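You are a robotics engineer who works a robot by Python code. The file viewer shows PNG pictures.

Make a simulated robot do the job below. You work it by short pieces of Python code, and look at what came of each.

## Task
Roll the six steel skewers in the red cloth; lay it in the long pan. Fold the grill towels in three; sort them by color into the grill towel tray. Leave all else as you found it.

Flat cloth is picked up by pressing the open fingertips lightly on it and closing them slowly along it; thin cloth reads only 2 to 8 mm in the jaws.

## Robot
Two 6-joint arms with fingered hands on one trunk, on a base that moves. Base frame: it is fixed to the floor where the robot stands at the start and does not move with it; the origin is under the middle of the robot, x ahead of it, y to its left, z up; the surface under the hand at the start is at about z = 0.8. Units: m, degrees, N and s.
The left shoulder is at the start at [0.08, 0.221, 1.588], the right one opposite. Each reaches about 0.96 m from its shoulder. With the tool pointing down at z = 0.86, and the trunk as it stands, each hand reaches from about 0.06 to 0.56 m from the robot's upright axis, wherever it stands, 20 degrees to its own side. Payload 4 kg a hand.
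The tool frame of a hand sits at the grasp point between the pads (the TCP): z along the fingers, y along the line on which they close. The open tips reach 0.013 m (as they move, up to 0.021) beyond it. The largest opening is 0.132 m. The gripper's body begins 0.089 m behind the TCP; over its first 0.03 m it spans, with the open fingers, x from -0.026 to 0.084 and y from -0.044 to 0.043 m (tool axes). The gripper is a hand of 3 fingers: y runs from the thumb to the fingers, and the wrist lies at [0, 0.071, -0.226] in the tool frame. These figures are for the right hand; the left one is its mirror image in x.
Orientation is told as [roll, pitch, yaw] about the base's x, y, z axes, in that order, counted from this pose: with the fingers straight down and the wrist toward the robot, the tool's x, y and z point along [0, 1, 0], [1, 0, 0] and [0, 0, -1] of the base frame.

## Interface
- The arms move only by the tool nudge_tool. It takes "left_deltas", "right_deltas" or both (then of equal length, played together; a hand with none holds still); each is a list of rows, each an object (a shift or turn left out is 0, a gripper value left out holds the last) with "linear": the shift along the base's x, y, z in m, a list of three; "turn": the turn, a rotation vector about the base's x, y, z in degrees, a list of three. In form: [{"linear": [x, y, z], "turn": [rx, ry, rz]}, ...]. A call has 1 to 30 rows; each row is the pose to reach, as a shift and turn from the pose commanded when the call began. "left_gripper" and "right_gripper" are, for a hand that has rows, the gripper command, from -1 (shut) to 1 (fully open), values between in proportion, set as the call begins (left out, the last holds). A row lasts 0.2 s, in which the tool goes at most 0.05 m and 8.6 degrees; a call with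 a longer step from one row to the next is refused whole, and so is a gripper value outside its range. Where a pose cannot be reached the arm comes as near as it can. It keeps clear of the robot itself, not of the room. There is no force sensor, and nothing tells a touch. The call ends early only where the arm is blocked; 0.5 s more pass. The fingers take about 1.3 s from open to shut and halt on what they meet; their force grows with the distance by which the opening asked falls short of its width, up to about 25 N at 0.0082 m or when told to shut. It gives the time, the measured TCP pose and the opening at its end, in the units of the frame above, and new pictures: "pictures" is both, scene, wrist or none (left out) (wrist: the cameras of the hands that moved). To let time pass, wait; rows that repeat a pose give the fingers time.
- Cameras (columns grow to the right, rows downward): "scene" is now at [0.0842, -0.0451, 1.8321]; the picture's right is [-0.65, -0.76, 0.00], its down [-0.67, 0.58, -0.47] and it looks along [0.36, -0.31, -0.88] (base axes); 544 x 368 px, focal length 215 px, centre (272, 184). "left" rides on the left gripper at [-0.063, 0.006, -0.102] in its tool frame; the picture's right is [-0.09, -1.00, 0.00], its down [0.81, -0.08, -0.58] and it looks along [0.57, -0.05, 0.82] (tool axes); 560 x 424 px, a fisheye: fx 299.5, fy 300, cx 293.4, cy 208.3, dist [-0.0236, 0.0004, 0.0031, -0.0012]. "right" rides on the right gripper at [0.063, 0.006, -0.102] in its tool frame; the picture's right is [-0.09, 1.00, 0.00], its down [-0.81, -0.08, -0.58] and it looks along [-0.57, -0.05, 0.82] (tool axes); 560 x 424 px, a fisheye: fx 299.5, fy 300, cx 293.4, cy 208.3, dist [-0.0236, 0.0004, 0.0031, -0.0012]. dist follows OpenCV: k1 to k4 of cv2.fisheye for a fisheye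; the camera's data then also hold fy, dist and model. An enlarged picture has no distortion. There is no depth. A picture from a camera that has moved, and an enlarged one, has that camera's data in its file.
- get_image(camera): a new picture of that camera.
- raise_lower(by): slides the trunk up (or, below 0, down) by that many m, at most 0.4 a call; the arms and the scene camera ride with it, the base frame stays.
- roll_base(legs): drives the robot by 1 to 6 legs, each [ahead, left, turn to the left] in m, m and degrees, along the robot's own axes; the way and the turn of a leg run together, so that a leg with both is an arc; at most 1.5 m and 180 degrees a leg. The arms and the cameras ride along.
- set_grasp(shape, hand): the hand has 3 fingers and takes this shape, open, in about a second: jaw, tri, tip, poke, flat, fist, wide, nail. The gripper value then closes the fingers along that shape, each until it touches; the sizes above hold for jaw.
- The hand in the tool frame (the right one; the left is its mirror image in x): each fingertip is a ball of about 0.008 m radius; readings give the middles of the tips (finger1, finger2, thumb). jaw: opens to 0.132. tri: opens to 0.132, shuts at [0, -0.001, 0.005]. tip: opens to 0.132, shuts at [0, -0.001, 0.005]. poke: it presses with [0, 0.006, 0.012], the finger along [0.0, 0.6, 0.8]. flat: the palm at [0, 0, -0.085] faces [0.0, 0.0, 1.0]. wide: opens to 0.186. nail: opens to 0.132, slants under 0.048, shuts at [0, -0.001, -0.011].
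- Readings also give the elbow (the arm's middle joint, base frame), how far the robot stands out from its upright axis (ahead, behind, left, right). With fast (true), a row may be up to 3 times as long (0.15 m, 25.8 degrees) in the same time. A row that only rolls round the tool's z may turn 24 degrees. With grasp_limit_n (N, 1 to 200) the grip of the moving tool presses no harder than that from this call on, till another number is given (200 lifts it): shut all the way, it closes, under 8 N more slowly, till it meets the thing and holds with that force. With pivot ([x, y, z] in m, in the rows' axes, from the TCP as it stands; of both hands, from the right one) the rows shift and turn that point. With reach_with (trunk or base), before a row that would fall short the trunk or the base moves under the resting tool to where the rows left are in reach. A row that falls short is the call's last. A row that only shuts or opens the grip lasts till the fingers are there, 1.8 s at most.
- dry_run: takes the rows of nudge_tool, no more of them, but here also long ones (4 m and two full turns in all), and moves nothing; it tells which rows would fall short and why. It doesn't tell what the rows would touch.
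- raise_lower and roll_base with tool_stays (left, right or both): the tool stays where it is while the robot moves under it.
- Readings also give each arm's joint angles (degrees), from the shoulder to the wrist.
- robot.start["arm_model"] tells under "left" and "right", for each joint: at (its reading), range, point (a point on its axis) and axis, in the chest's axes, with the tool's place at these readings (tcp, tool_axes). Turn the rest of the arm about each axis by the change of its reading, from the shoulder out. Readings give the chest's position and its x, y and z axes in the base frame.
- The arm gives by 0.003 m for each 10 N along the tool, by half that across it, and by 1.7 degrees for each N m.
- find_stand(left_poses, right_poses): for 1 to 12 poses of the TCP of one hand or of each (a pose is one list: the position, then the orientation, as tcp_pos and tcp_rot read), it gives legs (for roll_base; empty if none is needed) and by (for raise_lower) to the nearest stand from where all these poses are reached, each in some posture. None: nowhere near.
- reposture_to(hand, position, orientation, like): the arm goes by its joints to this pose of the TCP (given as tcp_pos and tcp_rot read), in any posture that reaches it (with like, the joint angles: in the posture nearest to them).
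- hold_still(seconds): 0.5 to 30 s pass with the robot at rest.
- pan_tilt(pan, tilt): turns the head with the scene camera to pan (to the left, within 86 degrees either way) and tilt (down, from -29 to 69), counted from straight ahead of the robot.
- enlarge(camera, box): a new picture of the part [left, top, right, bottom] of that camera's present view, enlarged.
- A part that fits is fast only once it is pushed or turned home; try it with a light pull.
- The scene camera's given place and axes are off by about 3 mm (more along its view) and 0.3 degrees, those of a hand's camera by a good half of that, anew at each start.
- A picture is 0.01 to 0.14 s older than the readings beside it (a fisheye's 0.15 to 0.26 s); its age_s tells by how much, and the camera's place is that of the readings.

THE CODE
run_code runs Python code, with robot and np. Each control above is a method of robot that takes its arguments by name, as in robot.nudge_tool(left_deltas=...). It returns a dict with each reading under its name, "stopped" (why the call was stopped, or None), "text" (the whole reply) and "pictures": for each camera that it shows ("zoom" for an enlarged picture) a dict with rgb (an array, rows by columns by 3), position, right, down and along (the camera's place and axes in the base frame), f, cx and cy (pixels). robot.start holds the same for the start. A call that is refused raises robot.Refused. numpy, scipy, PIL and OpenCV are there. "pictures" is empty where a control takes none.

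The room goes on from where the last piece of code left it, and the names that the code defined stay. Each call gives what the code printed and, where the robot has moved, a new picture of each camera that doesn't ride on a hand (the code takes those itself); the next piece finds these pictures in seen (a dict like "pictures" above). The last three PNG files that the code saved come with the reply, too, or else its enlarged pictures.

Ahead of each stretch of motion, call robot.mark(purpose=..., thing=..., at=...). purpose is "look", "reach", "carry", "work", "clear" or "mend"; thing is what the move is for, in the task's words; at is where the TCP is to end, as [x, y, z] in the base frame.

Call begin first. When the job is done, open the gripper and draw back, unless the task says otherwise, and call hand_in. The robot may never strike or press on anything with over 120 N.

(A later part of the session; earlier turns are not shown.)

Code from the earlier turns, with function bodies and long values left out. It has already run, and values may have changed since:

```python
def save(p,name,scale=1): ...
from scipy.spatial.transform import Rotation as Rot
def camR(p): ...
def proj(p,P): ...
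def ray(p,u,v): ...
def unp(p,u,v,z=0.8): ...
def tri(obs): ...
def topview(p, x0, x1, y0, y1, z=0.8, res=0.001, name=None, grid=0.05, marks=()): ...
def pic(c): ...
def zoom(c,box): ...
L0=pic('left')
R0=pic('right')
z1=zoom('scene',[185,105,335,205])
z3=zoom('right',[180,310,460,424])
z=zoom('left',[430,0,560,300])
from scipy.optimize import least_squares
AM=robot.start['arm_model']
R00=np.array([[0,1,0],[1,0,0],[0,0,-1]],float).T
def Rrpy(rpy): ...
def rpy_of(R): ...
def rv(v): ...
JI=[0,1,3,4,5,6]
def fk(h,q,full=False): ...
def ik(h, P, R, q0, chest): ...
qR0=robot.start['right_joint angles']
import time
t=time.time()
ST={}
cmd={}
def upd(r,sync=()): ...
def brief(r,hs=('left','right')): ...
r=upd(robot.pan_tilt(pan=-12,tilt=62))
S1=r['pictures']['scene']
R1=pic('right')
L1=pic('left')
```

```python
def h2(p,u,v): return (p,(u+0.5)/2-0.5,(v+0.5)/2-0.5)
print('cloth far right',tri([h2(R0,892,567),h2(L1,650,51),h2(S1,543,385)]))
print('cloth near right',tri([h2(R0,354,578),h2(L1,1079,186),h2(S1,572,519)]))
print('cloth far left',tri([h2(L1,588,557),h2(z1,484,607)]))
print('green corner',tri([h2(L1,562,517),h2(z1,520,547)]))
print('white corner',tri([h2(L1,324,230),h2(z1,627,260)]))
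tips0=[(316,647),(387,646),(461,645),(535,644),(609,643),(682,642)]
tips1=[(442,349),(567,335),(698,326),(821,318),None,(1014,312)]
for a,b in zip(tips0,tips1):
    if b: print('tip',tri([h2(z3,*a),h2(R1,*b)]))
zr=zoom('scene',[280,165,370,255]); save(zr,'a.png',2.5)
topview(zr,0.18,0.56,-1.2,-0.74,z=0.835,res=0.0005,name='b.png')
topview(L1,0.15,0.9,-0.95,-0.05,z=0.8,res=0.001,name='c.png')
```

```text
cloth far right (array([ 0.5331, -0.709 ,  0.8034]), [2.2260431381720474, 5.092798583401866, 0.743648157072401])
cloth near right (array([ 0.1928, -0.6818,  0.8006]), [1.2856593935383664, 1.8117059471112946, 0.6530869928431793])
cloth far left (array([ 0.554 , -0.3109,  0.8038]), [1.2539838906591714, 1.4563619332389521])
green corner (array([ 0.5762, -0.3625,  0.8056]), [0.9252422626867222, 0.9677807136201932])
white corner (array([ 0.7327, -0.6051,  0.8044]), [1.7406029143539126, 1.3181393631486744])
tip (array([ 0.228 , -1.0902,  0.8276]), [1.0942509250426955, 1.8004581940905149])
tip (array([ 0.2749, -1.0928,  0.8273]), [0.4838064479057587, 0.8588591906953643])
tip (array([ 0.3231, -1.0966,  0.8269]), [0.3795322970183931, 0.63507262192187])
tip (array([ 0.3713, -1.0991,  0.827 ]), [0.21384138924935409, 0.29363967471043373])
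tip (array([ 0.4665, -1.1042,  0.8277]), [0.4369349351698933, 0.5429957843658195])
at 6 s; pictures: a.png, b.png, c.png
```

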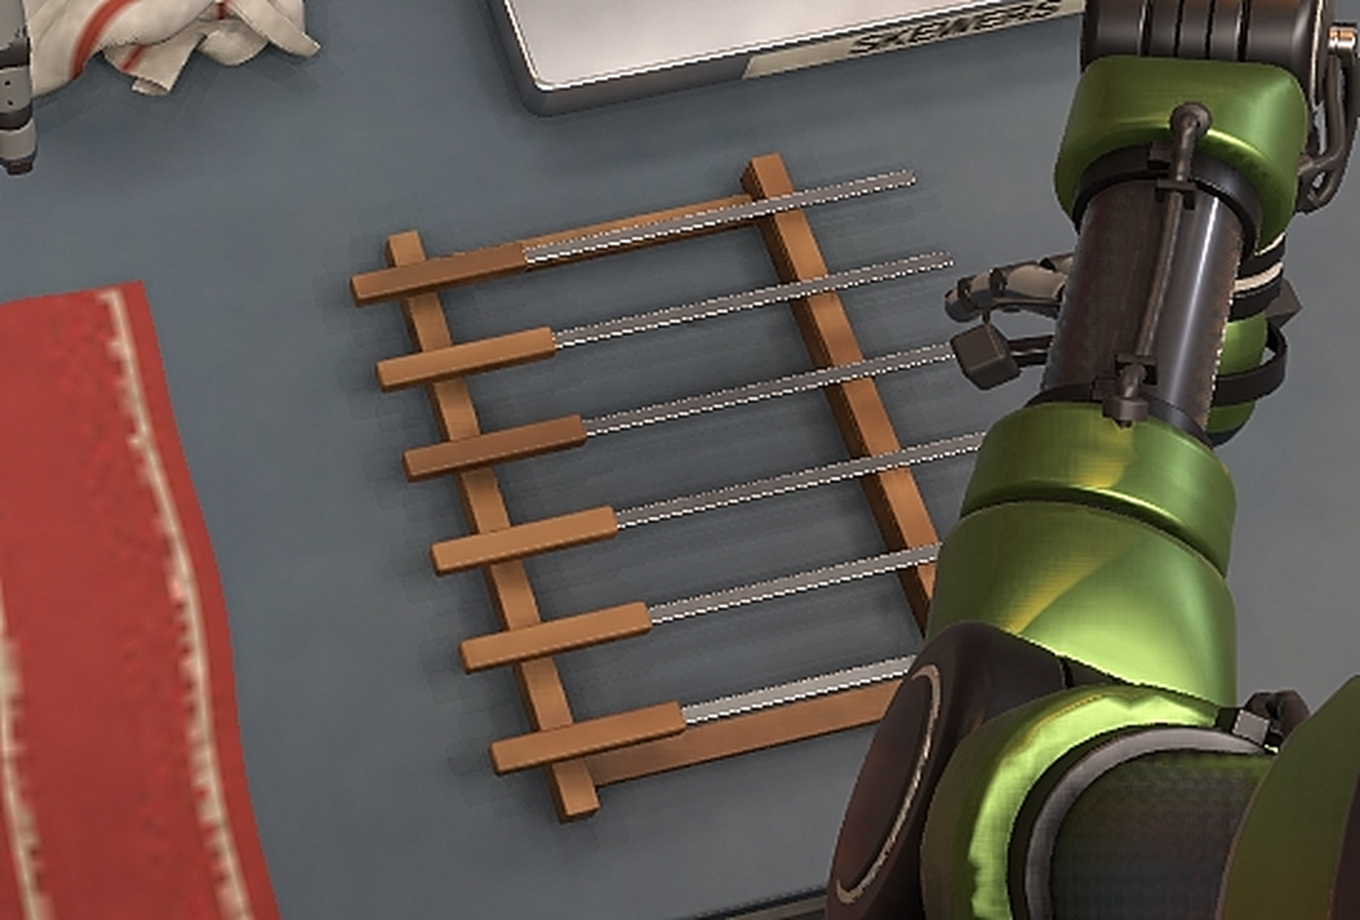

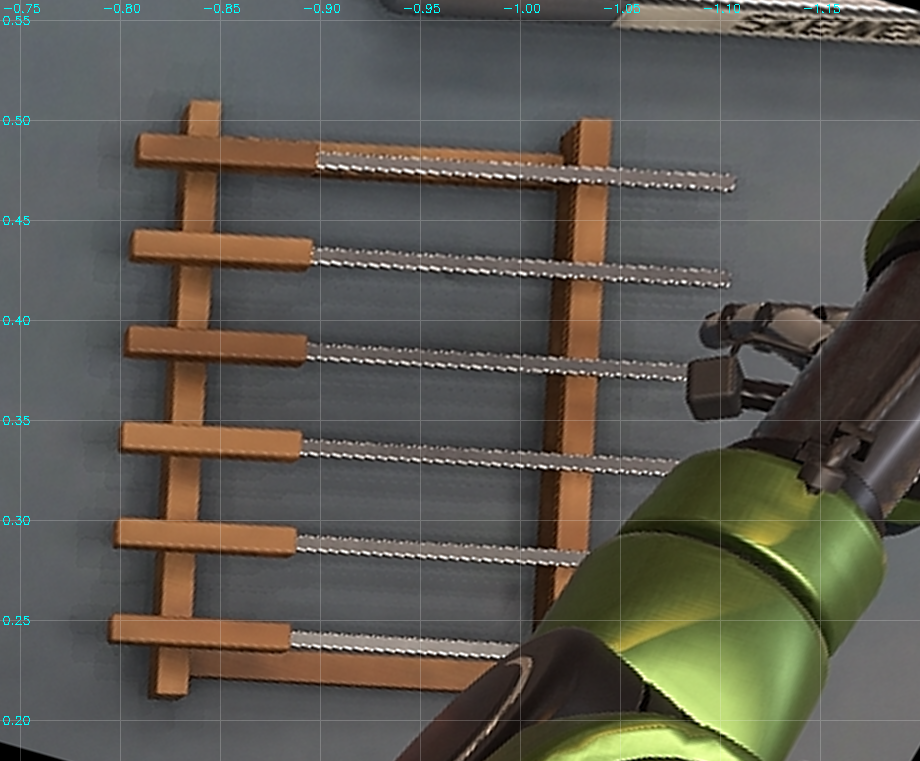

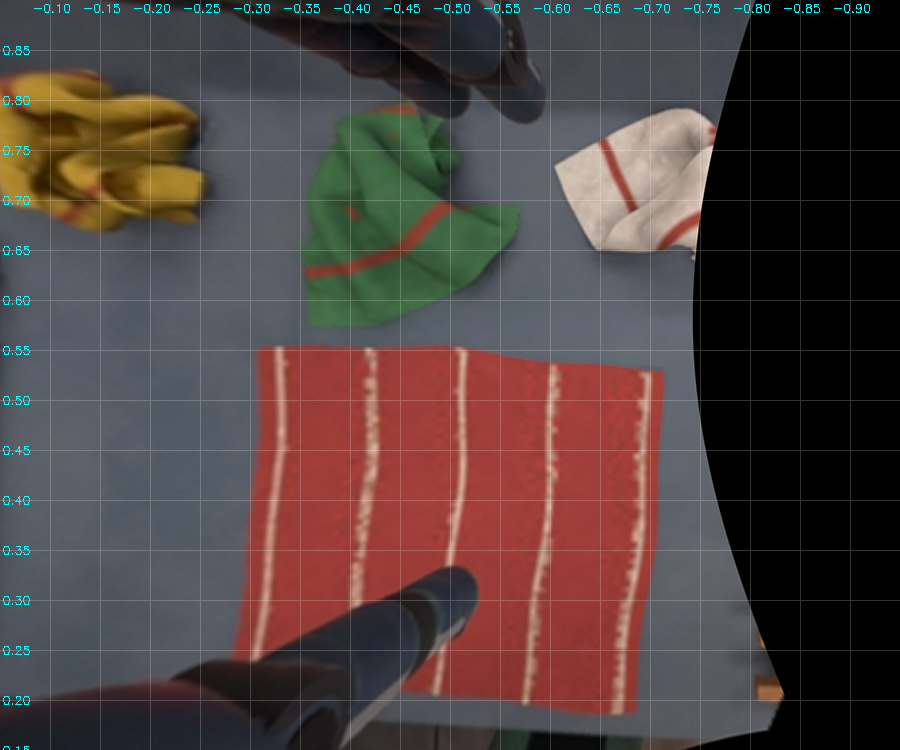

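```python
_AMc={h:dict(p=np.array(AM[h]['point']),a=np.array([np.array(a)/max(np.linalg.norm(a),1e-9) for a in AM[h]['axis']]),at=np.array(AM[h]['at']),
       tcp=np.array(AM[h]['tcp']),T=np.array(AM[h]['tool_axes']).T,lo=np.array(AM[h]['range'])[:,0],hi=np.array(AM[h]['range'])[:,1]) for h in AM}
for h in _AMc:
    U,_,Vt=np.linalg.svd(_AMc[h]['T']); _AMc[h]['T']=U@Vt
    _AMc[h]['K']=[np.array([[0,-a[2],a[1]],[a[2],0,-a[0]],[-a[1],a[0],0]]) for a in _AMc[h]['a']]
    _AMc[h]['K2']=[K@K for K in _AMc[h]['K']]
I3=np.eye(3)
def fkj(h,q):
    m=_AMc[h]; R=I3; t=np.zeros(3); ps=[];As=[]
    th=np.radians(q-m['at'])
    for i in JI:
        p=m['p'][i]; ps.append(R@p+t); As.append(R@m['a'][i])
        Ri=I3+np.sin(th[i])*m['K'][i]+(1-np.cos(th[i]))*m['K2'][i]
        t=t+R@(p-Ri@p); R=R@Ri
    P=R@m['tcp']+t; ps=np.array(ps);As=np.array(As)
    J=np.vstack([np.cross(As,P-ps).T,0.2*As.T])
    return P,R@m['T'],J,ps
def logR(R):
    v=np.array([R[2,1]-R[1,2],R[0,2]-R[2,0],R[1,0]-R[0,1]])/2; s=np.linalg.norm(v); c=(np.trace(R)-1)/2
    if s<1e-7: return v if c>0 else np.array([np.pi,0,0])
    return v/s*np.arctan2(s,c)
def ik(h,P,R,q0,chest,lim=True,it=40):
    Rc=rv([0,0,chest[3]]); Pc=Rc.T@(np.asarray(P)-np.asarray(chest[:3])); Rl=Rc.T@R
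    q=np.array(q0,float); m=_AMc[h]
    for k in range(it):
        p,r,J,_=fkj(h,q); e=np.r_[Pc-p,0.2*logR(Rl@r.T)]; n=np.linalg.norm(e)
        if n<2e-4: break
        dq=np.degrees(J.T@np.linalg.solve(J@J.T+(1e-5+0.02*n*n)*np.eye(6),e)); mx=np.abs(dq).max()
        if mx>25: dq*=25/mx
        q[JI]+=dq
        if lim: q=np.clip(q,m['lo'],m['hi'])
        else: q[3]=max(q[3],2)
    return q,n
t=time.time()
for cz in [1.587,1.54,1.5,1.45,1.4]:
  print('chest z',cz,' (joint6 / elbow) at pitch 0 yaw 0')
  for x in [0.25,0.35,0.45,0.5,0.55,0.6,0.65]:
    s=''
    for y in [0.2,0.1,0,-0.1,-0.25,-0.4]:
        q,e=ik('right',[x,y,0.812],Rrpy([0,0,0]),qR0,(0,0,cz,0),lim=False)
        s+='  y%.2f '%y+('%5.0f/%3.0f'%(q[5],q[3]) if e<0.002 else '    -    ')
    print(' x %.2f'%x,s)
print(time.time()-t)
```

```text
chest z 1.587  (joint6 / elbow) at pitch 0 yaw 0
 x 0.25   y0.20     -      y0.10   -90/ 50  y0.00   -97/ 67  y-0.10  -102/ 75  y-0.25  -105/ 79  y-0.40   -99/ 71
 x 0.35   y0.20     -      y0.10     -      y0.00   -97/ 48  y-0.10  -103/ 60  y-0.25  -105/ 63  y-0.40  -100/ 54
 x 0.45   y0.20     -      y0.10     -      y0.00     -      y-0.10   -91/ 23  y-0.25   -97/ 34  y-0.40     -    
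 x 0.50   y0.20     -      y0.10     -      y0.00     -      y-0.10     -      y-0.25     -      y-0.40     -    
 x 0.55   y0.20     -      y0.10     -      y0.00     -      y-0.10     -      y-0.25     -      y-0.40     -    
 x 0.60   y0.20     -      y0.10     -      y0.00     -      y-0.10     -      y-0.25     -      y-0.40     -    
 x 0.65   y0.20     -      y0.10     -      y0.00     -      y-0.10     -      y-0.25     -      y-0.40     -    
chest z 1.54  (joint6 / elbow) at pitch 0 yaw 0
 x 0.25   y0.20   -88/ 41  y0.10   -99/ 66  y0.00  -105/ 79  y-0.10  -110/ 87  y-0.25  -113/ 90  y-0.40  -107/ 83
 x 0.35   y0.20     -      y0.10   -98/ 47  y0.00  -107/ 64  y-0.10  -112/ 73  y-0.25  -114/ 76  y-0.40  -109/ 68
 x 0.45   y0.20     -      y0.10     -      y0.00  -100/ 35  y-0.10  -107/ 50  y-0.25  -110/ 54  y-0.40  -103/ 43
 x 0.50   y0.20     -      y0.10     -      y0.00     -      y-0.10   -98/ 26  y-0.25  -103/ 35  y-0.40     -    
 x 0.55   y0.20     -      y0.10     -      y0.00     -      y-0.10     -      y-0.25     -      y-0.40     -    
 x 0.60   y0.20     -      y0.10     -      y0.00     -      y-0.10     -      y-0.25     -      y-0.40     -    
 x 0.65   y0.20     -      y0.10     -      y0.00     -      y-0.10     -      y-0.25     -      y-0.40     -    
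chest z 1.5  (joint6 / elbow) at pitch 0 yaw 0
 x 0.25   y0.20   -97/ 55  y0.10  -105/ 76  y0.00  -111/ 88  y-0.10  -117/ 96  y-0.25  -120/ 99  y-0.40  -114/ 92
 x 0.35   y0.20   -92/ 29  y0.10  -106/ 60  y0.00  -114/ 74  y-0.10  -119/ 82  y-0.25  -122/ 86  y-0.40  -116/ 78
 x 0.45   y0.20     -      y0.10   -96/ 24  y0.00  -110/ 52  y-0.10  -116/ 62  y-0.25  -118/ 66  y-0.40  -113/ 57
 x 0.50   y0.20     -      y0.10     -      y0.00  -102/ 30  y-0.10  -111/ 47  y-0.25  -114/ 52  y-0.40  -107/ 39
 x 0.55   y0.20     -      y0.10     -      y0.00     -      y-0.10     -      y-0.25  -103/ 26  y-0.40     -    
 x 0.60   y0.20     -      y0.10     -      y0.00     -      y-0.10     -      y-0.25     -      y-0.40     -    
 x 0.65   y0.20     -      y0.10     -      y0.00     -      y-0.10     -      y-0.25     -      y-0.40     -    
chest z 1.45  (joint6 / elbow) at pitch 0 yaw 0
 x 0.25   y0.20  -105/ 68  y0.10  -113/ 86  y0.00  -119/ 98  y-0.10  -125/106  y-0.25  -128/108  y-0.40  -121/101
 x 0.35   y0.20  -105/ 50  y0.10  -115/ 72  y0.00  -122/ 85  y-0.10  -128/ 92  y-0.25  -130/ 95  y-0.40  -124/ 88
 x 0.45   y0.20     -      y0.10  -111/ 48  y0.00  -120/ 65  y-0.10  -125/ 74  y-0.25  -128/ 77  y-0.40  -122/ 69
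 x 0.50   y0.20     -      y0.10  -100/ 20  y0.00  -116/ 51  y-0.10  -122/ 61  y-0.25  -124/ 65  y-0.40  -118/ 56
 x 0.55   y0.20     -      y0.10     -      y0.00  -104/ 22  y-0.10  -115/ 44  y-0.25  -118/ 49  y-0.40  -110/ 34
 x 0.60   y0.20     -      y0.10     -      y0.00     -      y-0.10     -      y-0.25     -      y-0.40     -    
 x 0.65   y0.20     -      y0.10     -      y0.00     -      y-0.10     -      y-0.25     -      y-0.40     -    
chest z 1.4  (joint6 / elbow) at pitch 0 yaw 0
 x 0.25   y0.20  -112/ 78  y0.10  -119/ 95  y0.00  -126/107  y-0.10  -132/114  y-0.25  -136/117  y-0.40  -128/110
 x 0.35   y0.20  -113/ 62  y0.10  -122/ 81  y0.00  -130/ 94  y-0.10  -136/101  y-0.25  -138/104  y-0.40  -132/ 97
 x 0.45   y0.20  -105/ 31  y0.10  -120/ 61  y0.00  -128/ 75  y-0.10  -134/ 83  y-0.25  -136/ 86  y-0.40  -131/ 79
 x 0.50   y0.20     -      y0.10  -115/ 45  y0.00  -125/ 63  y-0.10  -131/ 72  y-0.25  -133/ 75  y-0.40  -128/ 67
 x 0.55   y0.20     -      y0.10     -      y0.00  -119/ 46  y-0.10  -126/ 57  y-0.25  -128/ 61  y-0.40  -122/ 51
 x 0.60   y0.20     -      y0.10     -      y0.00     -      y-0.10  -116/ 35  y-0.25  -120/ 41  y-0.40  -107/ 18
 x 0.65   y0.20     -      y0.10     -      y0.00     -      y-0.10     -      y-0.25     -      y-0.40     -    
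1.4504404067993164
at 6 s; pictures: none, as the robot has not moved
```

```python
def follow(h,q,poses,chest,lim=True):
    out=[]
    for P,R in poses:
        q,e=ik(h,P,R,q,chest,lim); out.append((q.copy(),e))
    return out
def Rpy(pitch,yaw,roll=0): # yaw the hand first, then lean about base y, then about base x
    return rv([roll,0,0])@rv([0,pitch,0])@rv([0,0,yaw])@R00
for yaw in [0,-45,-90,-135,-180,90,180]:
  for cz in [1.54,1.45]:
    print('yaw',yaw,'cz',cz)
    for x in [0.3,0.4,0.5,0.6,0.7]:
        s=''
        for y in [0,-0.1,-0.3]:
            ch=(0,0,cz,0)
            q=follow('right',qR0,[([0.4,y,0.83],Rpy(0,a)) for a in np.linspace(0,yaw,10)],ch,False)[-1][0]
            q0,e0=ik('right',[x,y,0.82],Rpy(0,yaw),q,ch,False)
            res={}
            for sg in(-1,1):
                qq=q0 if e0<0.002 else q
                for p in range(0,91,10):
                    q2,e=ik('right',[x,y,0.82],Rpy(sg*p,yaw),qq,ch,False,it=15)
                    ok=e<0.002 and np.all(q2>=_AMc['right']['lo']-1e-6) and np.all(q2<=_AMc['right']['hi']+1e-6)
                    if e<0.002: qq=q2
                    res[sg*p]='#' if ok else '.'
            s+='  y%.1f '%y+''.join(res[p] for p in range(-90,0,10))+'|'+res[0]+'|'+''.join(res[p] for p in range(10,91,10))
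        print('  x',x,s)
```

```text
yaw 0 cz 1.54
  x 0.3   y0.0 #########|#|#.#......  y-0.1 #########|#|.........  y-0.3 #########|#|.........
  x 0.4   y0.0 #########|#|#........  y-0.1 #########|#|.#.......  y-0.3 #########|#|.........
  x 0.5   y0.0 #########|.|.........  y-0.1 #########|#|.........  y-0.3 #########|#|.........
  x 0.6   y0.0 .######..|.|.........  y-0.1 .#######.|.|.........  y-0.3 ########.|.|.........
  x 0.7   y0.0 .........|.|.........  y-0.1 .........|.|.........  y-0.3 ...#.....|.|.........
yaw 0 cz 1.45
  x 0.3   y0.0 ########.|.|.........  y-0.1 ########.|.|.........  y-0.3 ########.|.|.........
  x 0.4   y0.0 ########.|.|.........  y-0.1 ########.|.|.........  y-0.3 ########.|.|.........
  x 0.5   y0.0 #########|.|.........  y-0.1 ########.|.|.........  y-0.3 ########.|.|.........
  x 0.6   y0.0 #########|.|.........  y-0.1 #########|.|.........  y-0.3 #########|.|.........
  x 0.7   y0.0 ######...|.|.........  y-0.1 #######..|.|.........  y-0.3 #######..|.|.........
yaw -45 cz 1.54
  x 0.3   y0.0 ..#######|#|###......  y-0.1 ..#######|#|####.....  y-0.3 #########|#|.........
  x 0.4   y0.0 ..#######|#|##.......  y-0.1 #########|#|##.......  y-0.3 #########|#|##.......
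  x 0.5   y0.0 #########|#|.........  y-0.1 #########|#|.........  y-0.3 #########|#|.........
  x 0.6   y0.0 ..######.|.|.........  y-0.1 .#######.|.|.........  y-0.3 .#######.|.|.........
  x 0.7   y0.0 .........|.|.........  y-0.1 .........|.|.........  y-0.3 .........|.|.........
yaw -45 cz 1.45
  x 0.3   y0.0 #########|#|##.......  y-0.1 .########|#|.........  y-0.3 ########.|.|.........
  x 0.4   y0.0 #########|#|##.......  y-0.1 #########|#|.........  y-0.3 ########.|.|.........
  x 0.5   y0.0 #########|#|##.......  y-0.1 #########|#|##.......  y-0.3 ########.|.|.........
  x 0.6   y0.0 #########|#|.........  y-0.1 #########|#|.........  y-0.3 #########|#|.........
  x 0.7   y0.0 .######..|.|.........  y-0.1 ########.|.|.........  y-0.3 #######..|.|.........
yaw -90 cz 1.54
  x 0.3   y0.0 ......###|#|#####....  y-0.1 ....#####|#|#####....  y-0.3 .########|#|#####....
  x 0.4   y0.0 ....#####|#|###......  y-0.1 .########|#|###......  y-0.3 .########|#|###......
  x 0.5   y0.0 ...######|#|#........  y-0.1 .########|#|##.......  y-0.3 ..#######|#|#........
  x 0.6   y0.0 ...######|.|.........  y-0.1 ..#######|.|.........  y-0.3 ...######|.|.........
  x 0.7   y0.0 .........|.|.........  y-0.1 .........|.|.........  y-0.3 .........|.|.........
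yaw -90 cz 1.45
  x 0.3   y0.0 .....####|#|#######..  y-0.1 #########|#|#######..  y-0.3 ..#######|#|.........
  x 0.4   y0.0 ....#####|#|#####....  y-0.1 #########|#|#####....  y-0.3 #########|#|#........
  x 0.5   y0.0 ..#######|#|###......  y-0.1 #########|#|###......  y-0.3 #########|#|###......
  x 0.6   y0.0 #########|#|#........  y-0.1 #########|#|#........  y-0.3 #########|#|#........
  x 0.7   y0.0 ..######.|.|.........  y-0.1 .########|.|.........  y-0.3 ..######.|.|.........
yaw -135 cz 1.54
  x 0.3   y0.0 .........|.|######...  y-0.1 ..#####.#|#|######...  y-0.3 ..#######|#|######...
  x 0.4   y0.0 ........#|#|####.....  y-0.1 ......###|#|#####....  y-0.3 ..#######|#|#####....
  x 0.5   y0.0 .......##|#|###......  y-0.1 ....#####|#|###......  y-0.3 ...######|#|###......
  x 0.6   y0.0 ......###|#|.........  y-0.1 ...######|#|#........  y-0.3 ....#####|#|#........
  x 0.7   y0.0 .........|.|.........  y-0.1 .........|.|.........  y-0.3 .........|.|.........
yaw -135 cz 1.45
  x 0.3   y0.0 .........|.|.#######.  y-0.1 .......##|#|########.  y-0.3 ...######|#|########.
  x 0.4   y0.0 ........#|#|######...  y-0.1 #####.###|#|######...  y-0.3 #########|#|######...
  x 0.5   y0.0 ......###|#|####.....  y-0.1 ...######|#|####.....  y-0.3 #########|#|####.....
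  x 0.6   y0.0 ..#######|#|##.......  y-0.1 ..#######|#|##.......  y-0.3 .########|#|##.......
  x 0.7   y0.0 ....#####|#|.........  y-0.1 ..#######|#|.........  y-0.3 ...######|#|.........
yaw -180 cz 1.54
  x 0.3   y0.0 .........|.|.........  y-0.1 .........|.|.........  y-0.3 ..#######|#|#######..
  x 0.4   y0.0 .........|.|.........  y-0.1 .........|.|.........  y-0.3 ..#######|#|#####....
  x 0.5   y0.0 .........|.|.........  y-0.1 .........|.|.........  y-0.3 ...######|#|###......
  x 0.6   y0.0 .........|.|.........  y-0.1 .........|.|.........  y-0.3 ....#####|#|#........
  x 0.7   y0.0 .........|.|.........  y-0.1 .........|.|.........  y-0.3 .........|.|.........
yaw -180 cz 1.45
  x 0.3   y0.0 .........|.|.........  y-0.1 .........|.|.........  y-0.3 ..#######|#|########.
  x 0.4   y0.0 .........|.|.........  y-0.1 .........|.|.........  y-0.3 #########|#|#######..
  x 0.5   y0.0 .........|.|.........  y-0.1 .........|.|.........  y-0.3 .########|#|#####....
  x 0.6   y0.0 .........|.|.........  y-0.1 .........|.|.........  y-0.3 ..#######|#|###......
  x 0.7   y0.0 .........|.|.........  y-0.1 .........|.|.........  y-0.3 ....#####|#|#........
yaw 90 cz 1.54
  x 0.3   y0.0 ..#######|#|####.....  y-0.1 .########|#|####.....  y-0.3 ...######|#|#####....
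  x 0.4   y0.0 ..#######|#|##.......  y-0.1 .########|#|###......  y-0.3 .########|#|####.....
  x 0.5   y0.0 ...######|#|.........  y-0.1 ..#######|#|#........  y-0.3 .########|#|##.......
  x 0.6   y0.0 .........|.|.........  y-0.1 ...######|.|.........  y-0.3 ..#######|#|.........
  x 0.7   y0.0 .........|.|.........  y-0.1 .........|.|.........  y-0.3 .........|.|.........
yaw 90 cz 1.45
  x 0.3   y0.0 ....###..|.|.........  y-0.1 ..#######|.|.........  y-0.3 ...######|#|####.....
  x 0.4   y0.0 #########|.|...#.....  y-0.1 #########|#|#...#....  y-0.3 #########|#|#####....
  x 0.5   y0.0 #########|#|##.......  y-0.1 #########|#|###......  y-0.3 #########|#|###......
  x 0.6   y0.0 .........|#|.........  y-0.1 #########|#|#........  y-0.3 #########|#|#........
  x 0.7   y0.0 .........|.|.........  y-0.1 ..######.|.|.........  y-0.3 .########|.|.........
yaw 180 cz 1.54
  x 0.3   y0.0 ...######|#|######...  y-0.1 ..#######|#|#######..  y-0.3 .........|.|.........
  x 0.4   y0.0 ...######|#|####.....  y-0.1 ...######|#|#####....  y-0.3 .........|.|.........
  x 0.5   y0.0 ....#####|#|###......  y-0.1 ...######|#|###......  y-0.3 .........|.|.........
  x 0.6   y0.0 .....####|#|.........  y-0.1 ....#####|#|#........  y-0.3 .........|.|.........
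  x 0.7   y0.0 .........|.|.........  y-0.1 .........|.|.........  y-0.3 .........|.|.........
yaw 180 cz 1.45
  x 0.3   y0.0 .########|#|########.  y-0.1 ..#######|#|########.  y-0.3 .........|.|.........
  x 0.4   y0.0 .########|#|######...  y-0.1 #########|#|#######..  y-0.3 .........|.|.........
  x 0.5   y0.0 .########|#|####.....  y-0.1 .########|#|#####....  y-0.3 .........|.|.........
  x 0.6   y0.0 ..#######|#|##.......  y-0.1 ..#######|#|###......  y-0.3 .........|.|.........
  x 0.7   y0.0 ....#####|#|.........  y-0.1 ...######|#|.........  y-0.3 .........|.|.........
at 6 s; pictures: none, as the robot has not moved
```

```python
def R_of(p): return Rpy(p[3],p[4],p[5])
def par_of(pos,rot,near=None):
    a=Rot.from_matrix(Rrpy(rot)@R00.T).as_euler('XYZ',degrees=True)
    p=np.r_[pos,a[1],a[2],a[0]]
    if near is not None: p[4]+=360*np.round((near[4]-p[4])/360)
    return p
C={}
def sync(r=None,hs=('left','right')):
    r=r or ST
    for h in hs: C[h]=par_of(r[h+'_tcp_pos'],r[h+'_tcp_rot'],C.get(h))
def meas(h): return par_of(ST[h+'_tcp_pos'],ST[h+'_tcp_rot'],C.get(h))
def P6(x,y,z,pitch=0,yaw=0,roll=0): return np.array([x,y,z,pitch,yaw,roll],float)
def plan(keys,hs,step=0.04,astep=7.0,rnd=0.35,ease=True,nmin=1,start=None):
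    K=np.array([np.concatenate([(start or C)[h] for h in hs])]+[np.concatenate([keys[h][i] for h in hs]) for i in range(len(keys[hs[0]]))])
    pts=[K[0]]
    for i in range(1,len(K)-1):
        a=K[i]+(K[i-1]-K[i])*rnd; b=K[i]+(K[i+1]-K[i])*rnd
        la=max(np.linalg.norm((a-K[i])[6*j:6*j+3]) for j in range(len(hs))); lb=max(np.linalg.norm((b-K[i])[6*j:6*j+3]) for j in range(len(hs)))
        if la>1e-4 and lb>1e-4:
            m=min(la,lb)*1.5
            if la>m: a=K[i]+(a-K[i])*m/la
            if lb>m: b=K[i]+(b-K[i])*m/lb
        for s in np.linspace(0,1,12): pts.append((1-s)**2*a+2*s*(1-s)*K[i]+s*s*b)
    pts.append(K[-1]); pts=np.array(pts)
    D=[pts[0]]
    for a,b in zip(pts[:-1],pts[1:]):
        for s in np.linspace(0,1,9)[1:]: D.append(a+(b-a)*s)
    D=np.array(D); d=np.diff(D,axis=0); c=np.zeros(len(d))
    for j in range(len(hs)):
        c=np.maximum(c,np.linalg.norm(d[:,6*j:6*j+3],axis=1)/step)
        Rs=Rot.from_euler('XYZ',D[:,[6*j+5,6*j+3,6*j+4]],degrees=True)
        c=np.maximum(c,np.degrees((Rs[1:]*Rs[:-1].inv()).magnitude())/astep)
    S=np.r_[0,np.cumsum(c+1e-9)]; T=S[-1]
    if ease and T>2:
        n=max(int(np.ceil(T+1.0)),nmin); w=np.ones(n); w[0]=0.6; w[-1]=0.4
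    else: n=max(int(np.ceil(T)),nmin); w=np.ones(n)
    ss=np.cumsum(w)/w.sum()*T
    out=np.array([np.interp(ss,S,D[:,k]) for k in range(D.shape[1])]).T
    return {h:out[:,6*j:6*j+6] for j,h in enumerate(hs)}
def rows_of(h,arr,c0=None):
    c0=C[h] if c0 is None else c0; R0_=R_of(c0)
    return [dict(linear=[float(v) for v in (p[:3]-c0[:3])],turn=[float(v) for v in Rot.from_matrix(R_of(p)@R0_.T).as_rotvec(degrees=True)]) for p in arr]
def chest(z=None):
    c=ST['chest position']; a=ST['chest axes'][0]
    return (c[0],c[1],c[2] if z is None else z,ST['robot x, y, heading'][2])
def check(pl,cz=None,q0=None,verbose=True,ch=None):
    out={}
    for h,arr in pl.items():
        q=np.array((q0 or {}).get(h,ST[h+'_joint angles']),float); bad=[];qs=[]
        for i,p in enumerate(arr):
            q,e=ik(h,p[:3],R_of(p),q,ch or chest(cz)); qs.append(q)
            if e>0.0015: bad.append((i,round(e,4)))
        qs=np.array(qs); out[h]=q
        if verbose: print(h,'n',len(arr),'bad',bad,'min',qs.min(0).round(),'max',qs.max(0).round(),'maxstep',np.abs(np.diff(qs,axis=0)).max().round() if len(qs)>1 else 0)
    return out
def dry(pl):
    r=robot.dry_run(**{h+'_deltas':rows_of(h,a[:30]) for h,a in pl.items()}); return r['text']
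def g_of(w): return float(np.clip(2*w/0.132-1,-1,1))
TIPLOG=[]
def run(pl,lw=None,rw=None,quiet=False,**kw):
    n=len(next(iter(pl.values()))); r=None
    for i in range(0,n,30):
        a={h+'_deltas':rows_of(h,arr[i:i+30]) for h,arr in pl.items()}
        if i==0:
            if lw is not None: a['left_gripper']=g_of(lw)
            if rw is not None: a['right_gripper']=g_of(rw)
        r=robot.nudge_tool(**a,**kw); upd(r)
        for h,arr in pl.items(): C[h]=arr[i:i+30][-1].copy()
        if r['stopped']:
            print('STOPPED',r['text']); raise RuntimeError('stopped')
    for h in pl: TIPLOG.append((h,r[h+'_shape'],r[h+'_gripper_width'],r[h+'_fingertips']))
    if not quiet: rep(list(pl))
    return r
def rep(hs=('left','right')):
    for h in hs:
        m=meas(h); print('t%.1f'%ST['t'],h,m.round(4),'err mm',((m-C[h])[:3]*1000).round(1),'w %.4f'%ST[h+'_gripper_width'],'tipz',[t[2] for t in ST[h+'_fingertips']],'chest',ST['chest position'][2])
def mk(L=None,R=None,**kw):
    keys={}
    if L is not None: keys['left']=[np.array(p,float) for p in L]
    if R is not None: keys['right']=[np.array(p,float) for p in R]
    return plan(keys,list(keys),**kw)
def go(L=None,R=None,lw=None,rw=None,step=0.04,astep=7.0,rnd=0.35,nmin=1,ease=True,**kw):
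    return run(mk(L,R,step=step,astep=astep,rnd=rnd,nmin=nmin,ease=ease),lw,rw,**kw)
sync()
YA=-3.3
for cz in (1.56,1.54,1.52):
    print(cz)
    for nm,p in dict(p1=P6(0.289,-0.862,0.8375,0,YA),p2=P6(0.432,-0.870,0.8375,0,YA),pl=P6(0.305,-0.41,0.825,0,YA),pl2=P6(0.305,-0.41,0.86,0,YA),up=P6(0.289,-0.862,0.88,-8,YA)).items():
        q,e=ik('right',p[:3],R_of(p),ST['right_joint angles'],chest(cz)); print(' ',nm,q.round(),round(e,4))
zc=zoom('scene',[185,180,305,290])
topview(zc,0.15,0.6,-0.76,-0.24,z=0.802,res=0.0006,name='a.png')
```

```text
1.56
  p1 [  10.   -2.    0.   78.   -8. -115.  -12.] 0.0
  p2 [   7.   24.    0.   43.   -5. -106.   -8.] 0.0
  pl [-50.  34.   0.  23.  30. -86.  40.] 0.0
  pl2 [-50.  26.   0.  44.  30. -97.  46.] 0.0
  up [  12.   -9.    0.   94.   -7. -115.  -14.] 0.0036
1.54
  p1 [  10.   -4.    0.   83.   -8. -115.  -13.] 0.0191
  p2 [   7.   21.    0.   50.   -5. -111.   -8.] 0.0
  pl [-50.  28.   0.  37.  30. -93.  44.] 0.0
  pl2 [ -50.   24.    0.   51.   30. -101.   49.] 0.0
  up [  12.  -10.    0.   98.   -7. -115.  -15.] 0.022
1.52
  p1 [  10.   -4.    0.   87.   -8. -115.  -13.] 0.0389
  p2 [   7.   20.    0.   57.   -6. -115.   -9.] 0.0052
  pl [-50.  25.   0.  46.  30. -98.  47.] 0.0
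  pl2 [ -50.   22.    0.   57.   31. -105.   51.] 0.0
  up [  12.  -10.    0.  102.   -7. -115.  -15.] 0.041
at 6 s; pictures: a.png
```

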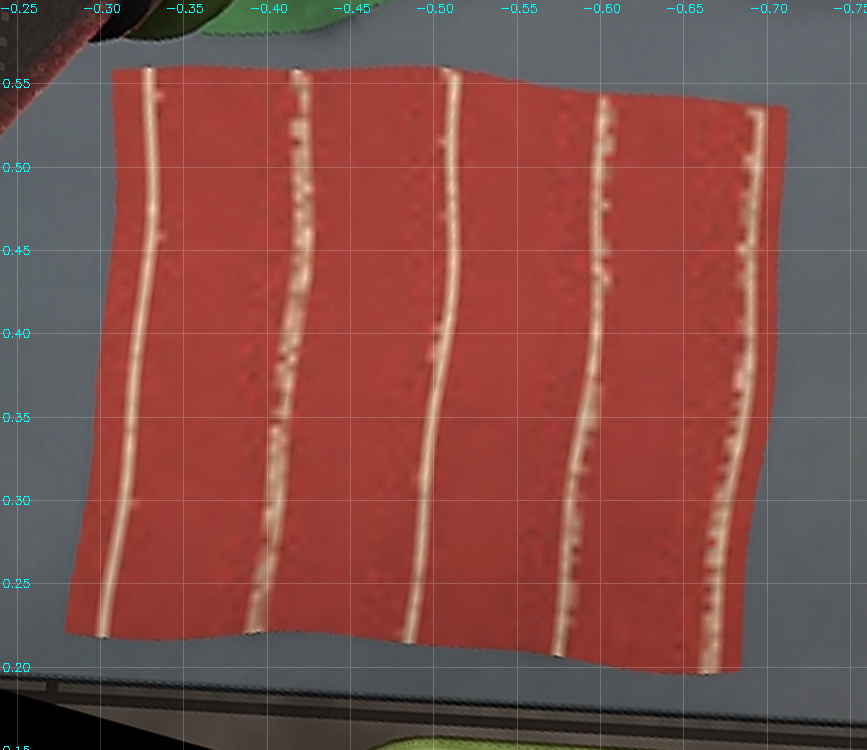

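```python
robot.mark(purpose='reach',thing='steel skewers',at=[0.289,-0.862,0.8375])
r=upd(robot.raise_lower(by=-0.022)); sync(); rep()
pl=mk(L=[P6(0.45,-0.35,1.0,-15,YA),P6(0.33,-0.17,0.93,-20,YA)],R=[P6(0.288,-0.95,0.895,-8,YA),P6(0.287,-0.862,0.872,-7,YA)],step=0.045)
check(pl); print(dry(pl))
```

```text
t6.4 left [ 0.563  -0.6494  1.0287 -0.0065 -3.7     0.0998] err mm [0. 0. 0.] w 0.1318 tipz [0.0043, 0.0052, 0.0046] chest 1.5642
t6.4 right [ 0.287  -1.0557  0.8992  0.0998 -3.8     0.0066] err mm [0. 0. 0.] w 0.1320 tipz [0.0045, 0.0049, 0.0039] chest 1.5642
left n 14 bad [(0, np.float64(0.0174)), (1, np.float64(0.0562)), (2, np.float64(0.078)), (3, np.float64(0.0912)), (4, np.float64(0.0976)), (5, np.float64(0.0977)), (6, np.float64(0.0915)), (7, np.float64(0.0797)), (8, np.float64(0.0631)), (9, np.float64(0.0429)), (10, np.float64(0.0205))] min [ -23.  -11.    0.   36.  -13. -115.  -38.] max [  37.   46.    0.  105.   16. -108.   27.] maxstep 19.0
right n 14 bad [(0, np.float64(0.0028)), (1, np.float64(0.0039)), (2, np.float64(0.0045)), (3, np.float64(0.0045)), (4, np.float64(0.004)), (5, np.float64(0.0031)), (6, np.float64(0.002))] min [  12.   -9.    0.   76.  -24. -115.  -40.] max [  35.    8.    0.   91.   -7. -115.  -14.] maxstep 3.0
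left hand would fall short: row 1, 2, 3, 4, 5, 6, 7, 8, 9, 10, 11, 12, 13, 14 (row 1: joint 5 at its end (1 is at the shoulder); short by 0.016 m and 1.0 degrees; another posture of the arm reaches the last pose; with reach_with the robot looks for a place from which the rows are in reach)
left fingertips at the last pose, as now bent (base frame): [[0.397, -0.184, 0.954], [0.398, -0.16, 0.954], [0.257, -0.163, 0.904]]
right fingertips at the last pose, as now bent (base frame): [[0.361, -0.855, 0.877], [0.36, -0.879, 0.877], [0.212, -0.858, 0.859]]
at 6 s; pictures: scene
```

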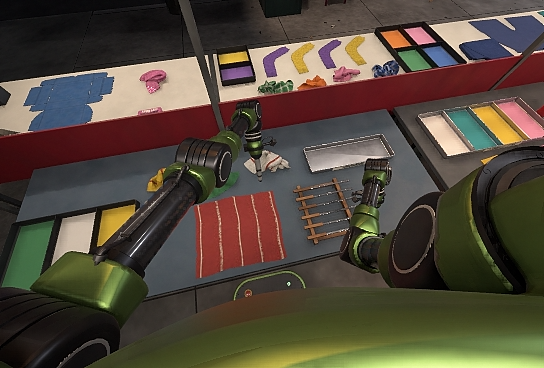

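```python
pl=mk(L=[P6(0.55,-0.58,1.0,-14,YA),P6(0.45,-0.36,0.96,-24,YA),P6(0.33,-0.17,0.92,-22,YA)],R=[P6(0.287,-1.02,0.895,-4,YA),P6(0.288,-0.94,0.885,-8,YA),P6(0.287,-0.862,0.872,-8,YA)],step=0.045)
check(pl); t=dry(pl); print(t)
if 'short' not in t:
    run(pl,rw=0.122,lw=0.05)
    R2=pic('right'); save(R2,'a.png',2)
    topview(R2,0.18,0.56,-1.15,-0.76,z=0.831,res=0.0005,name='b.png')
```

```text
left n 14 bad [(0, np.float64(0.0053)), (1, np.float64(0.0155)), (2, np.float64(0.0183)), (3, np.float64(0.0232)), (4, np.float64(0.0228)), (5, np.float64(0.0172)), (6, np.float64(0.0084))] min [ -24.  -12.    0.   38.  -12. -115.  -38.] max [  37.   45.    0.  104.   15. -104.   27.] maxstep 19.0
right n 14 bad [] min [  12.   -9.    0.   76.  -24. -115.  -40.] max [  35.    8.    0.   92.   -7. -114.  -14.] maxstep 3.0
left hand would fall short: row 1, 2, 3, 4, 5, 6, 7, 8, 9, 10, 11, 12, 13, 14 (row 1: joint 5 at its end (1 is at the shoulder); short by 0.011 m and 2.0 degrees; another posture of the arm reaches the last pose; with reach_with the robot looks for a place from which the rows are in reach)
left fingertips at the last pose, as now bent (base frame): [[0.396, -0.184, 0.946], [0.397, -0.16, 0.947], [0.258, -0.163, 0.892]]
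right fingertips at the last pose, as now bent (base frame): [[0.361, -0.855, 0.878], [0.359, -0.879, 0.878], [0.213, -0.858, 0.858]]
at 6 s; pictures: scene
```

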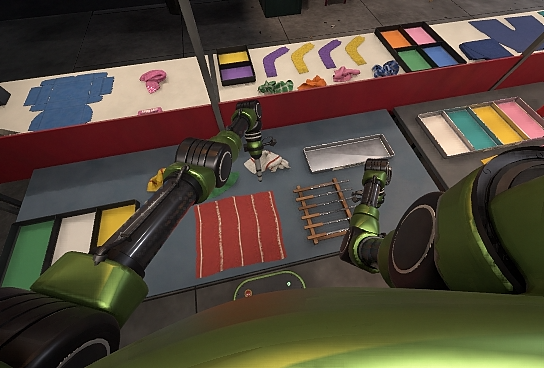

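```python
def relief(pl,lim=-112.5,ch=None,q0=None):
    # add forward lean where the wrist would meet its end
    for h,arr in pl.items():
        q=np.array((q0 or {}).get(h,ST[h+'_joint angles']),float)
        for i in range(len(arr)):
            for k in range(30):
                q2,e=ik(h,arr[i,:3],R_of(arr[i]),q,ch or chest(),lim=False)
                if q2[5]>=lim or e>0.002: break
                arr[i,3]-=max(0.5,(lim-q2[5])*0.8)
            q=q2
    return pl
pl=mk(L=[P6(0.563,-0.625,1.015,-12,YA),P6(0.45,-0.36,0.96,-27,YA),P6(0.33,-0.17,0.92,-22,YA)],R=[P6(0.287,-1.03,0.895,-5,YA),P6(0.288,-0.94,0.885,-9,YA),P6(0.287,-0.862,0.872,-9,YA)],step=0.045,astep=6)
relief(pl,-113); print(pl['left'][:,3])
check(pl); t=dry(pl); print(t)
if 'short' not in t:
    run(pl,rw=0.122,lw=0.05)
    R2=pic('right'); save(R2,'a.png',2)
    topview(R2,0.18,0.56,-1.15,-0.76,z=0.831,res=0.0005,name='b.png')
```

```text
[-19.1095 -18.9975 -22.3109 -25.2413 -26.437  -27.079  -26.6905 -25.9244 -25.2462 -25.6773 -25.2169 -24.2707 -23.3246 -22.3785 -22.    ]
left n 15 bad [] min [ -28.  -12.    0.   60.  -12. -113.  -38.] max [  37.   34.    0.  105.    9. -104.   31.] maxstep 10.0
right n 15 bad [] min [  12.  -10.    0.   79.  -22. -113.  -41.] max [  37.    6.    0.   92.   -7. -113.  -14.] maxstep 3.0
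left hand would fall short: row 1 (row 1: joint 5 at its end (1 is at the shoulder); short by 0.006 m and 13.0 degrees; another posture of the arm reaches the last pose; with reach_with the robot looks for a place from which the rows are in reach)
left fingertips at the last pose, as now bent (base frame): [[0.396, -0.184, 0.946], [0.397, -0.16, 0.947], [0.258, -0.163, 0.892]]
right fingertips at the last pose, as now bent (base frame): [[0.361, -0.855, 0.88], [0.359, -0.879, 0.879], [0.213, -0.858, 0.857]]
at 6 s; pictures: scene
```

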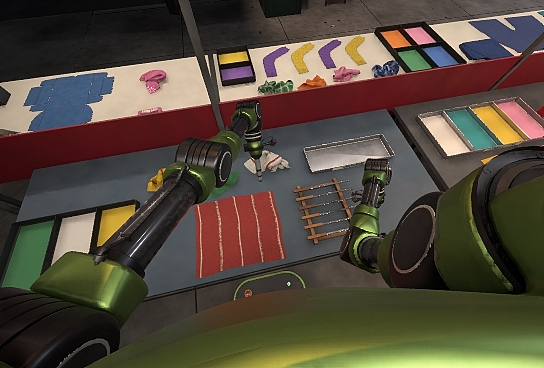

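```python
pl=mk(L=[P6(0.625,-0.60,1.0,-17,YA),P6(0.50,-0.36,0.95,-26,YA),P6(0.33,-0.17,0.92,-22,YA)],R=[P6(0.287,-1.03,0.895,-6,YA),P6(0.288,-0.94,0.885,-10,YA),P6(0.287,-0.862,0.872,-9,YA)],step=0.045,astep=6)
relief(pl,-114); print(pl['left'][:,3])
check(pl); t=dry(pl); print(t)
if 'short' not in t:
    run(pl,rw=0.122,lw=0.05)
    R2=pic('right'); save(R2,'a.png',2)
    topview(R2,0.18,0.56,-1.15,-0.76,z=0.831,res=0.0005,name='b.png')
```

```text
[ -3.4281  -9.1308 -14.8336 -18.4043 -19.8104 -21.2096 -22.6089 -23.8605 -24.6682 -25.0174 -24.8603 -24.2666 -23.5999 -22.9333 -22.2667 -22.    ]
left n 16 bad [] min [ -24.  -12.    0.   13.  -12. -112.  -38.] max [  37.   58.    0.  103.   14. -104.   24.] maxstep 16.0
right n 16 bad [] min [  12.  -10.    0.   77.  -23. -114.  -41.] max [  37.    7.    0.   92.   -7. -112.  -14.] maxstep 3.0
every row is in reach
left fingertips at the last pose, as now bent (base frame): [[0.396, -0.184, 0.946], [0.397, -0.16, 0.947], [0.258, -0.163, 0.892]]
right fingertips at the last pose, as now bent (base frame): [[0.361, -0.855, 0.88], [0.359, -0.879, 0.879], [0.213, -0.858, 0.857]]
t10.7 left [  0.3278  -0.1676   0.9222 -22.1226  -3.7629  -0.3978] err mm [-2.2  2.4  2.2] w 0.0499 tipz [0.0051, 0.0046, 0.0047] chest 1.5646
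t10.7 right [ 0.286  -0.8621  0.8735 -9.3073 -3.3798 -0.1518] err mm [-1.  -0.1  1.5] w 0.1215 tipz [0.005, 0.005, 0.0033] chest 1.5646
at 11 s; pictures: scene, a.png, b.png
```

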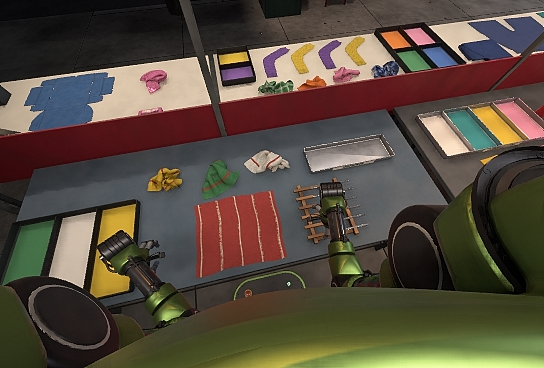

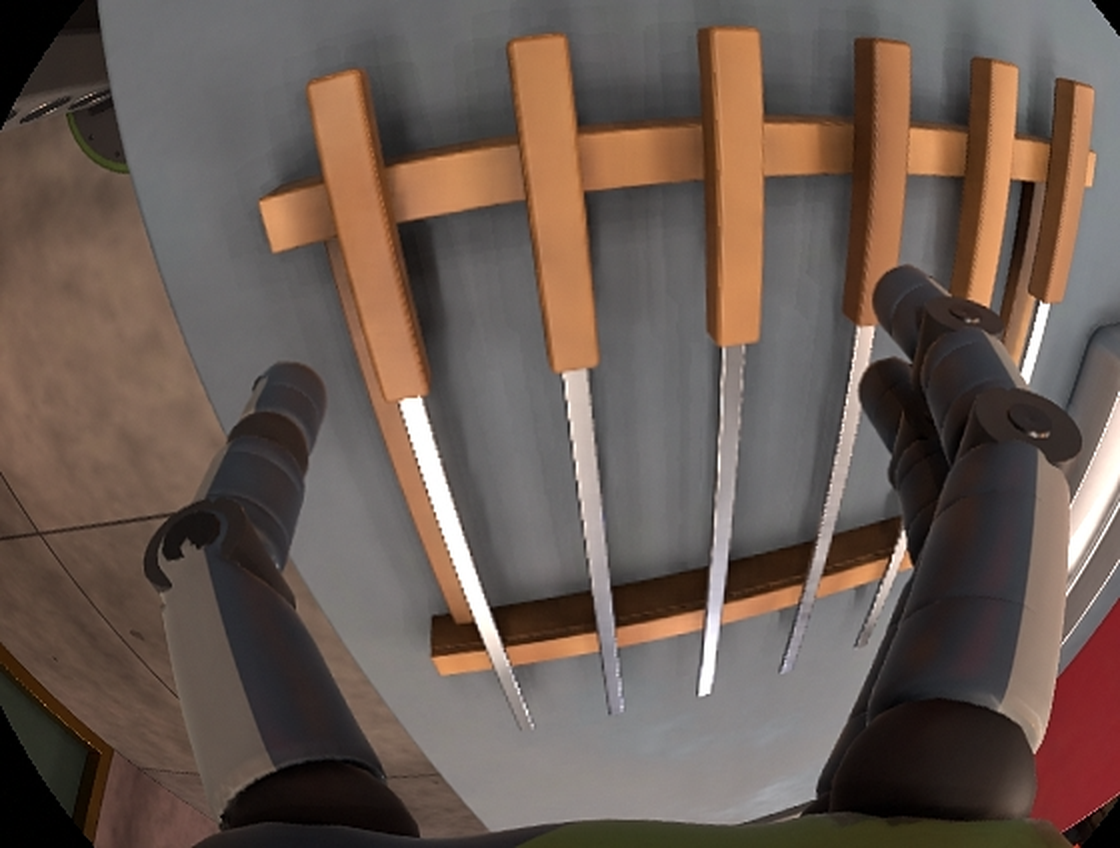

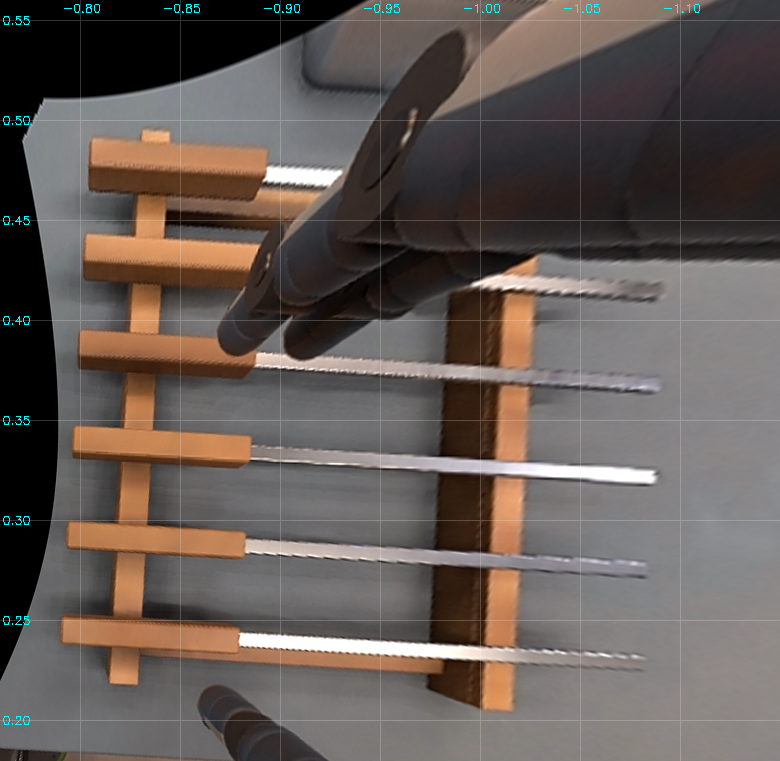

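```python
pl=mk(R=[P6(0.2895,-0.863,0.85,-3,YA),P6(0.2895,-0.863,0.8295,0,YA)],step=0.015)
print(dry(pl)); run(pl)
robot.mark(purpose='work',thing='steel skewers',at=[0.2895,-0.863,0.8295])
go(R=[C['right']],rw=0.0,grasp_limit_n=18)
R3=pic('right'); save(R3,'a.png',2)
```

```text
every row is in reach
right fingertips at the last pose, as now bent (base frame): [[0.358, -0.855, 0.825], [0.357, -0.879, 0.825], [0.219, -0.859, 0.826]]
t12.0 right [ 0.289  -0.8621  0.8305 -0.4934 -3.301  -0.1286] err mm [-0.5  0.9  1. ] w 0.1215 tipz [0.005, 0.005, 0.0033] chest 1.5646
t17.2 right [ 0.2893 -0.8622  0.83   -0.4934 -3.301  -0.1286] err mm [-0.2  0.8  0.5] w 0.0377 tipz [0.0059, 0.0051, 0.0045] chest 1.5646
at 17 s; pictures: scene, a.png
```

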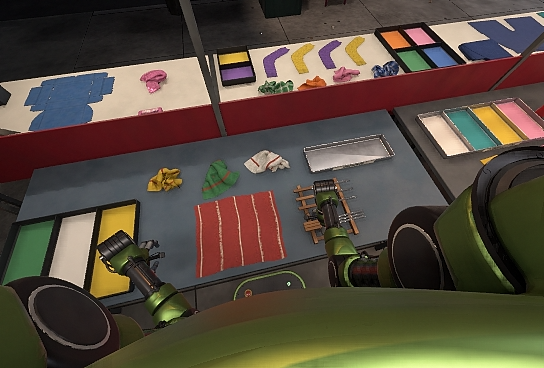

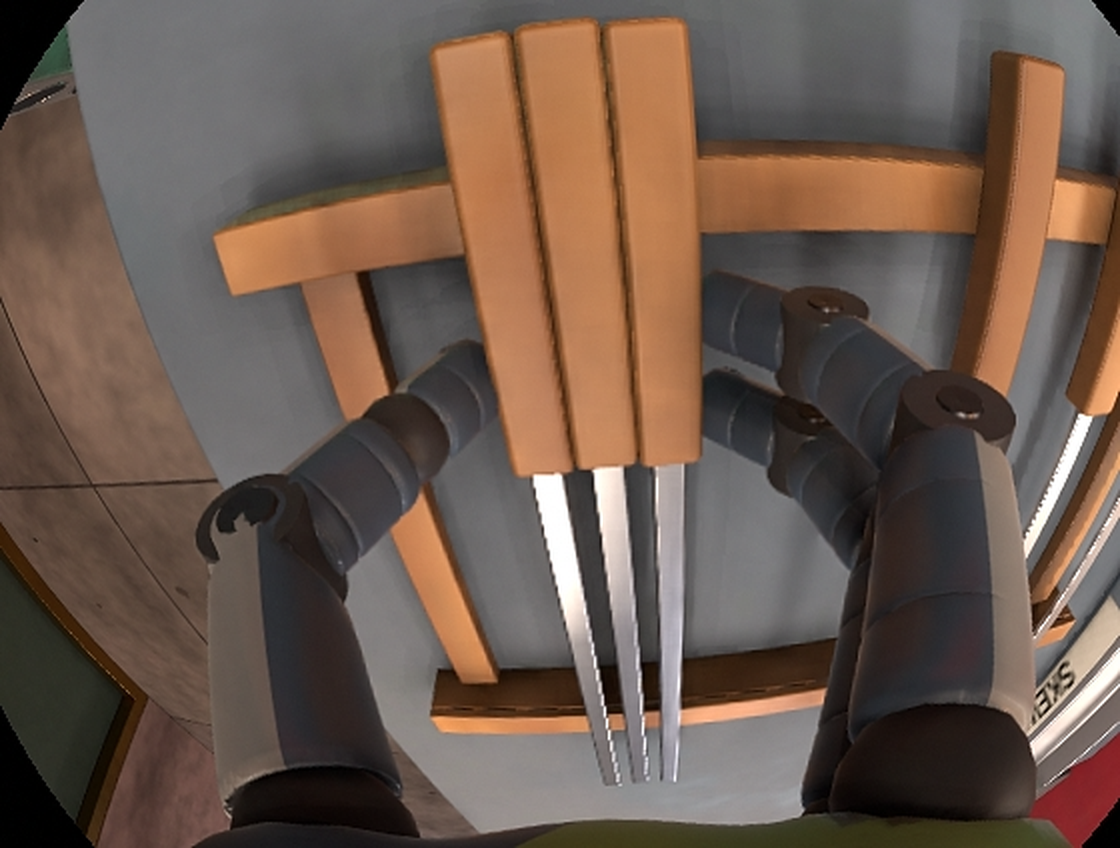

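```python
robot.mark(purpose='carry',thing='steel skewers',at=[0.313,-0.417,0.817])
pl=mk(R=[P6(0.2895,-0.863,0.842,-2,YA),P6(0.291,-0.845,0.862,-7,YA)],step=0.012)
print(dry(pl)); run(pl)
R4=pic('right'); save(R4,'a.png',2)
```

```text
every row is in reach
right fingertips at the last pose, as now bent (base frame): [[0.318, -0.835, 0.861], [0.317, -0.859, 0.861], [0.265, -0.844, 0.855]]
t19.1 right [ 0.2914 -0.8462  0.8635 -7.2051 -3.3891 -0.1274] err mm [ 0.4 -1.2  1.5] w 0.0377 tipz [0.0059, 0.0051, 0.003] chest 1.5646
at 19 s; pictures: scene, a.png
```

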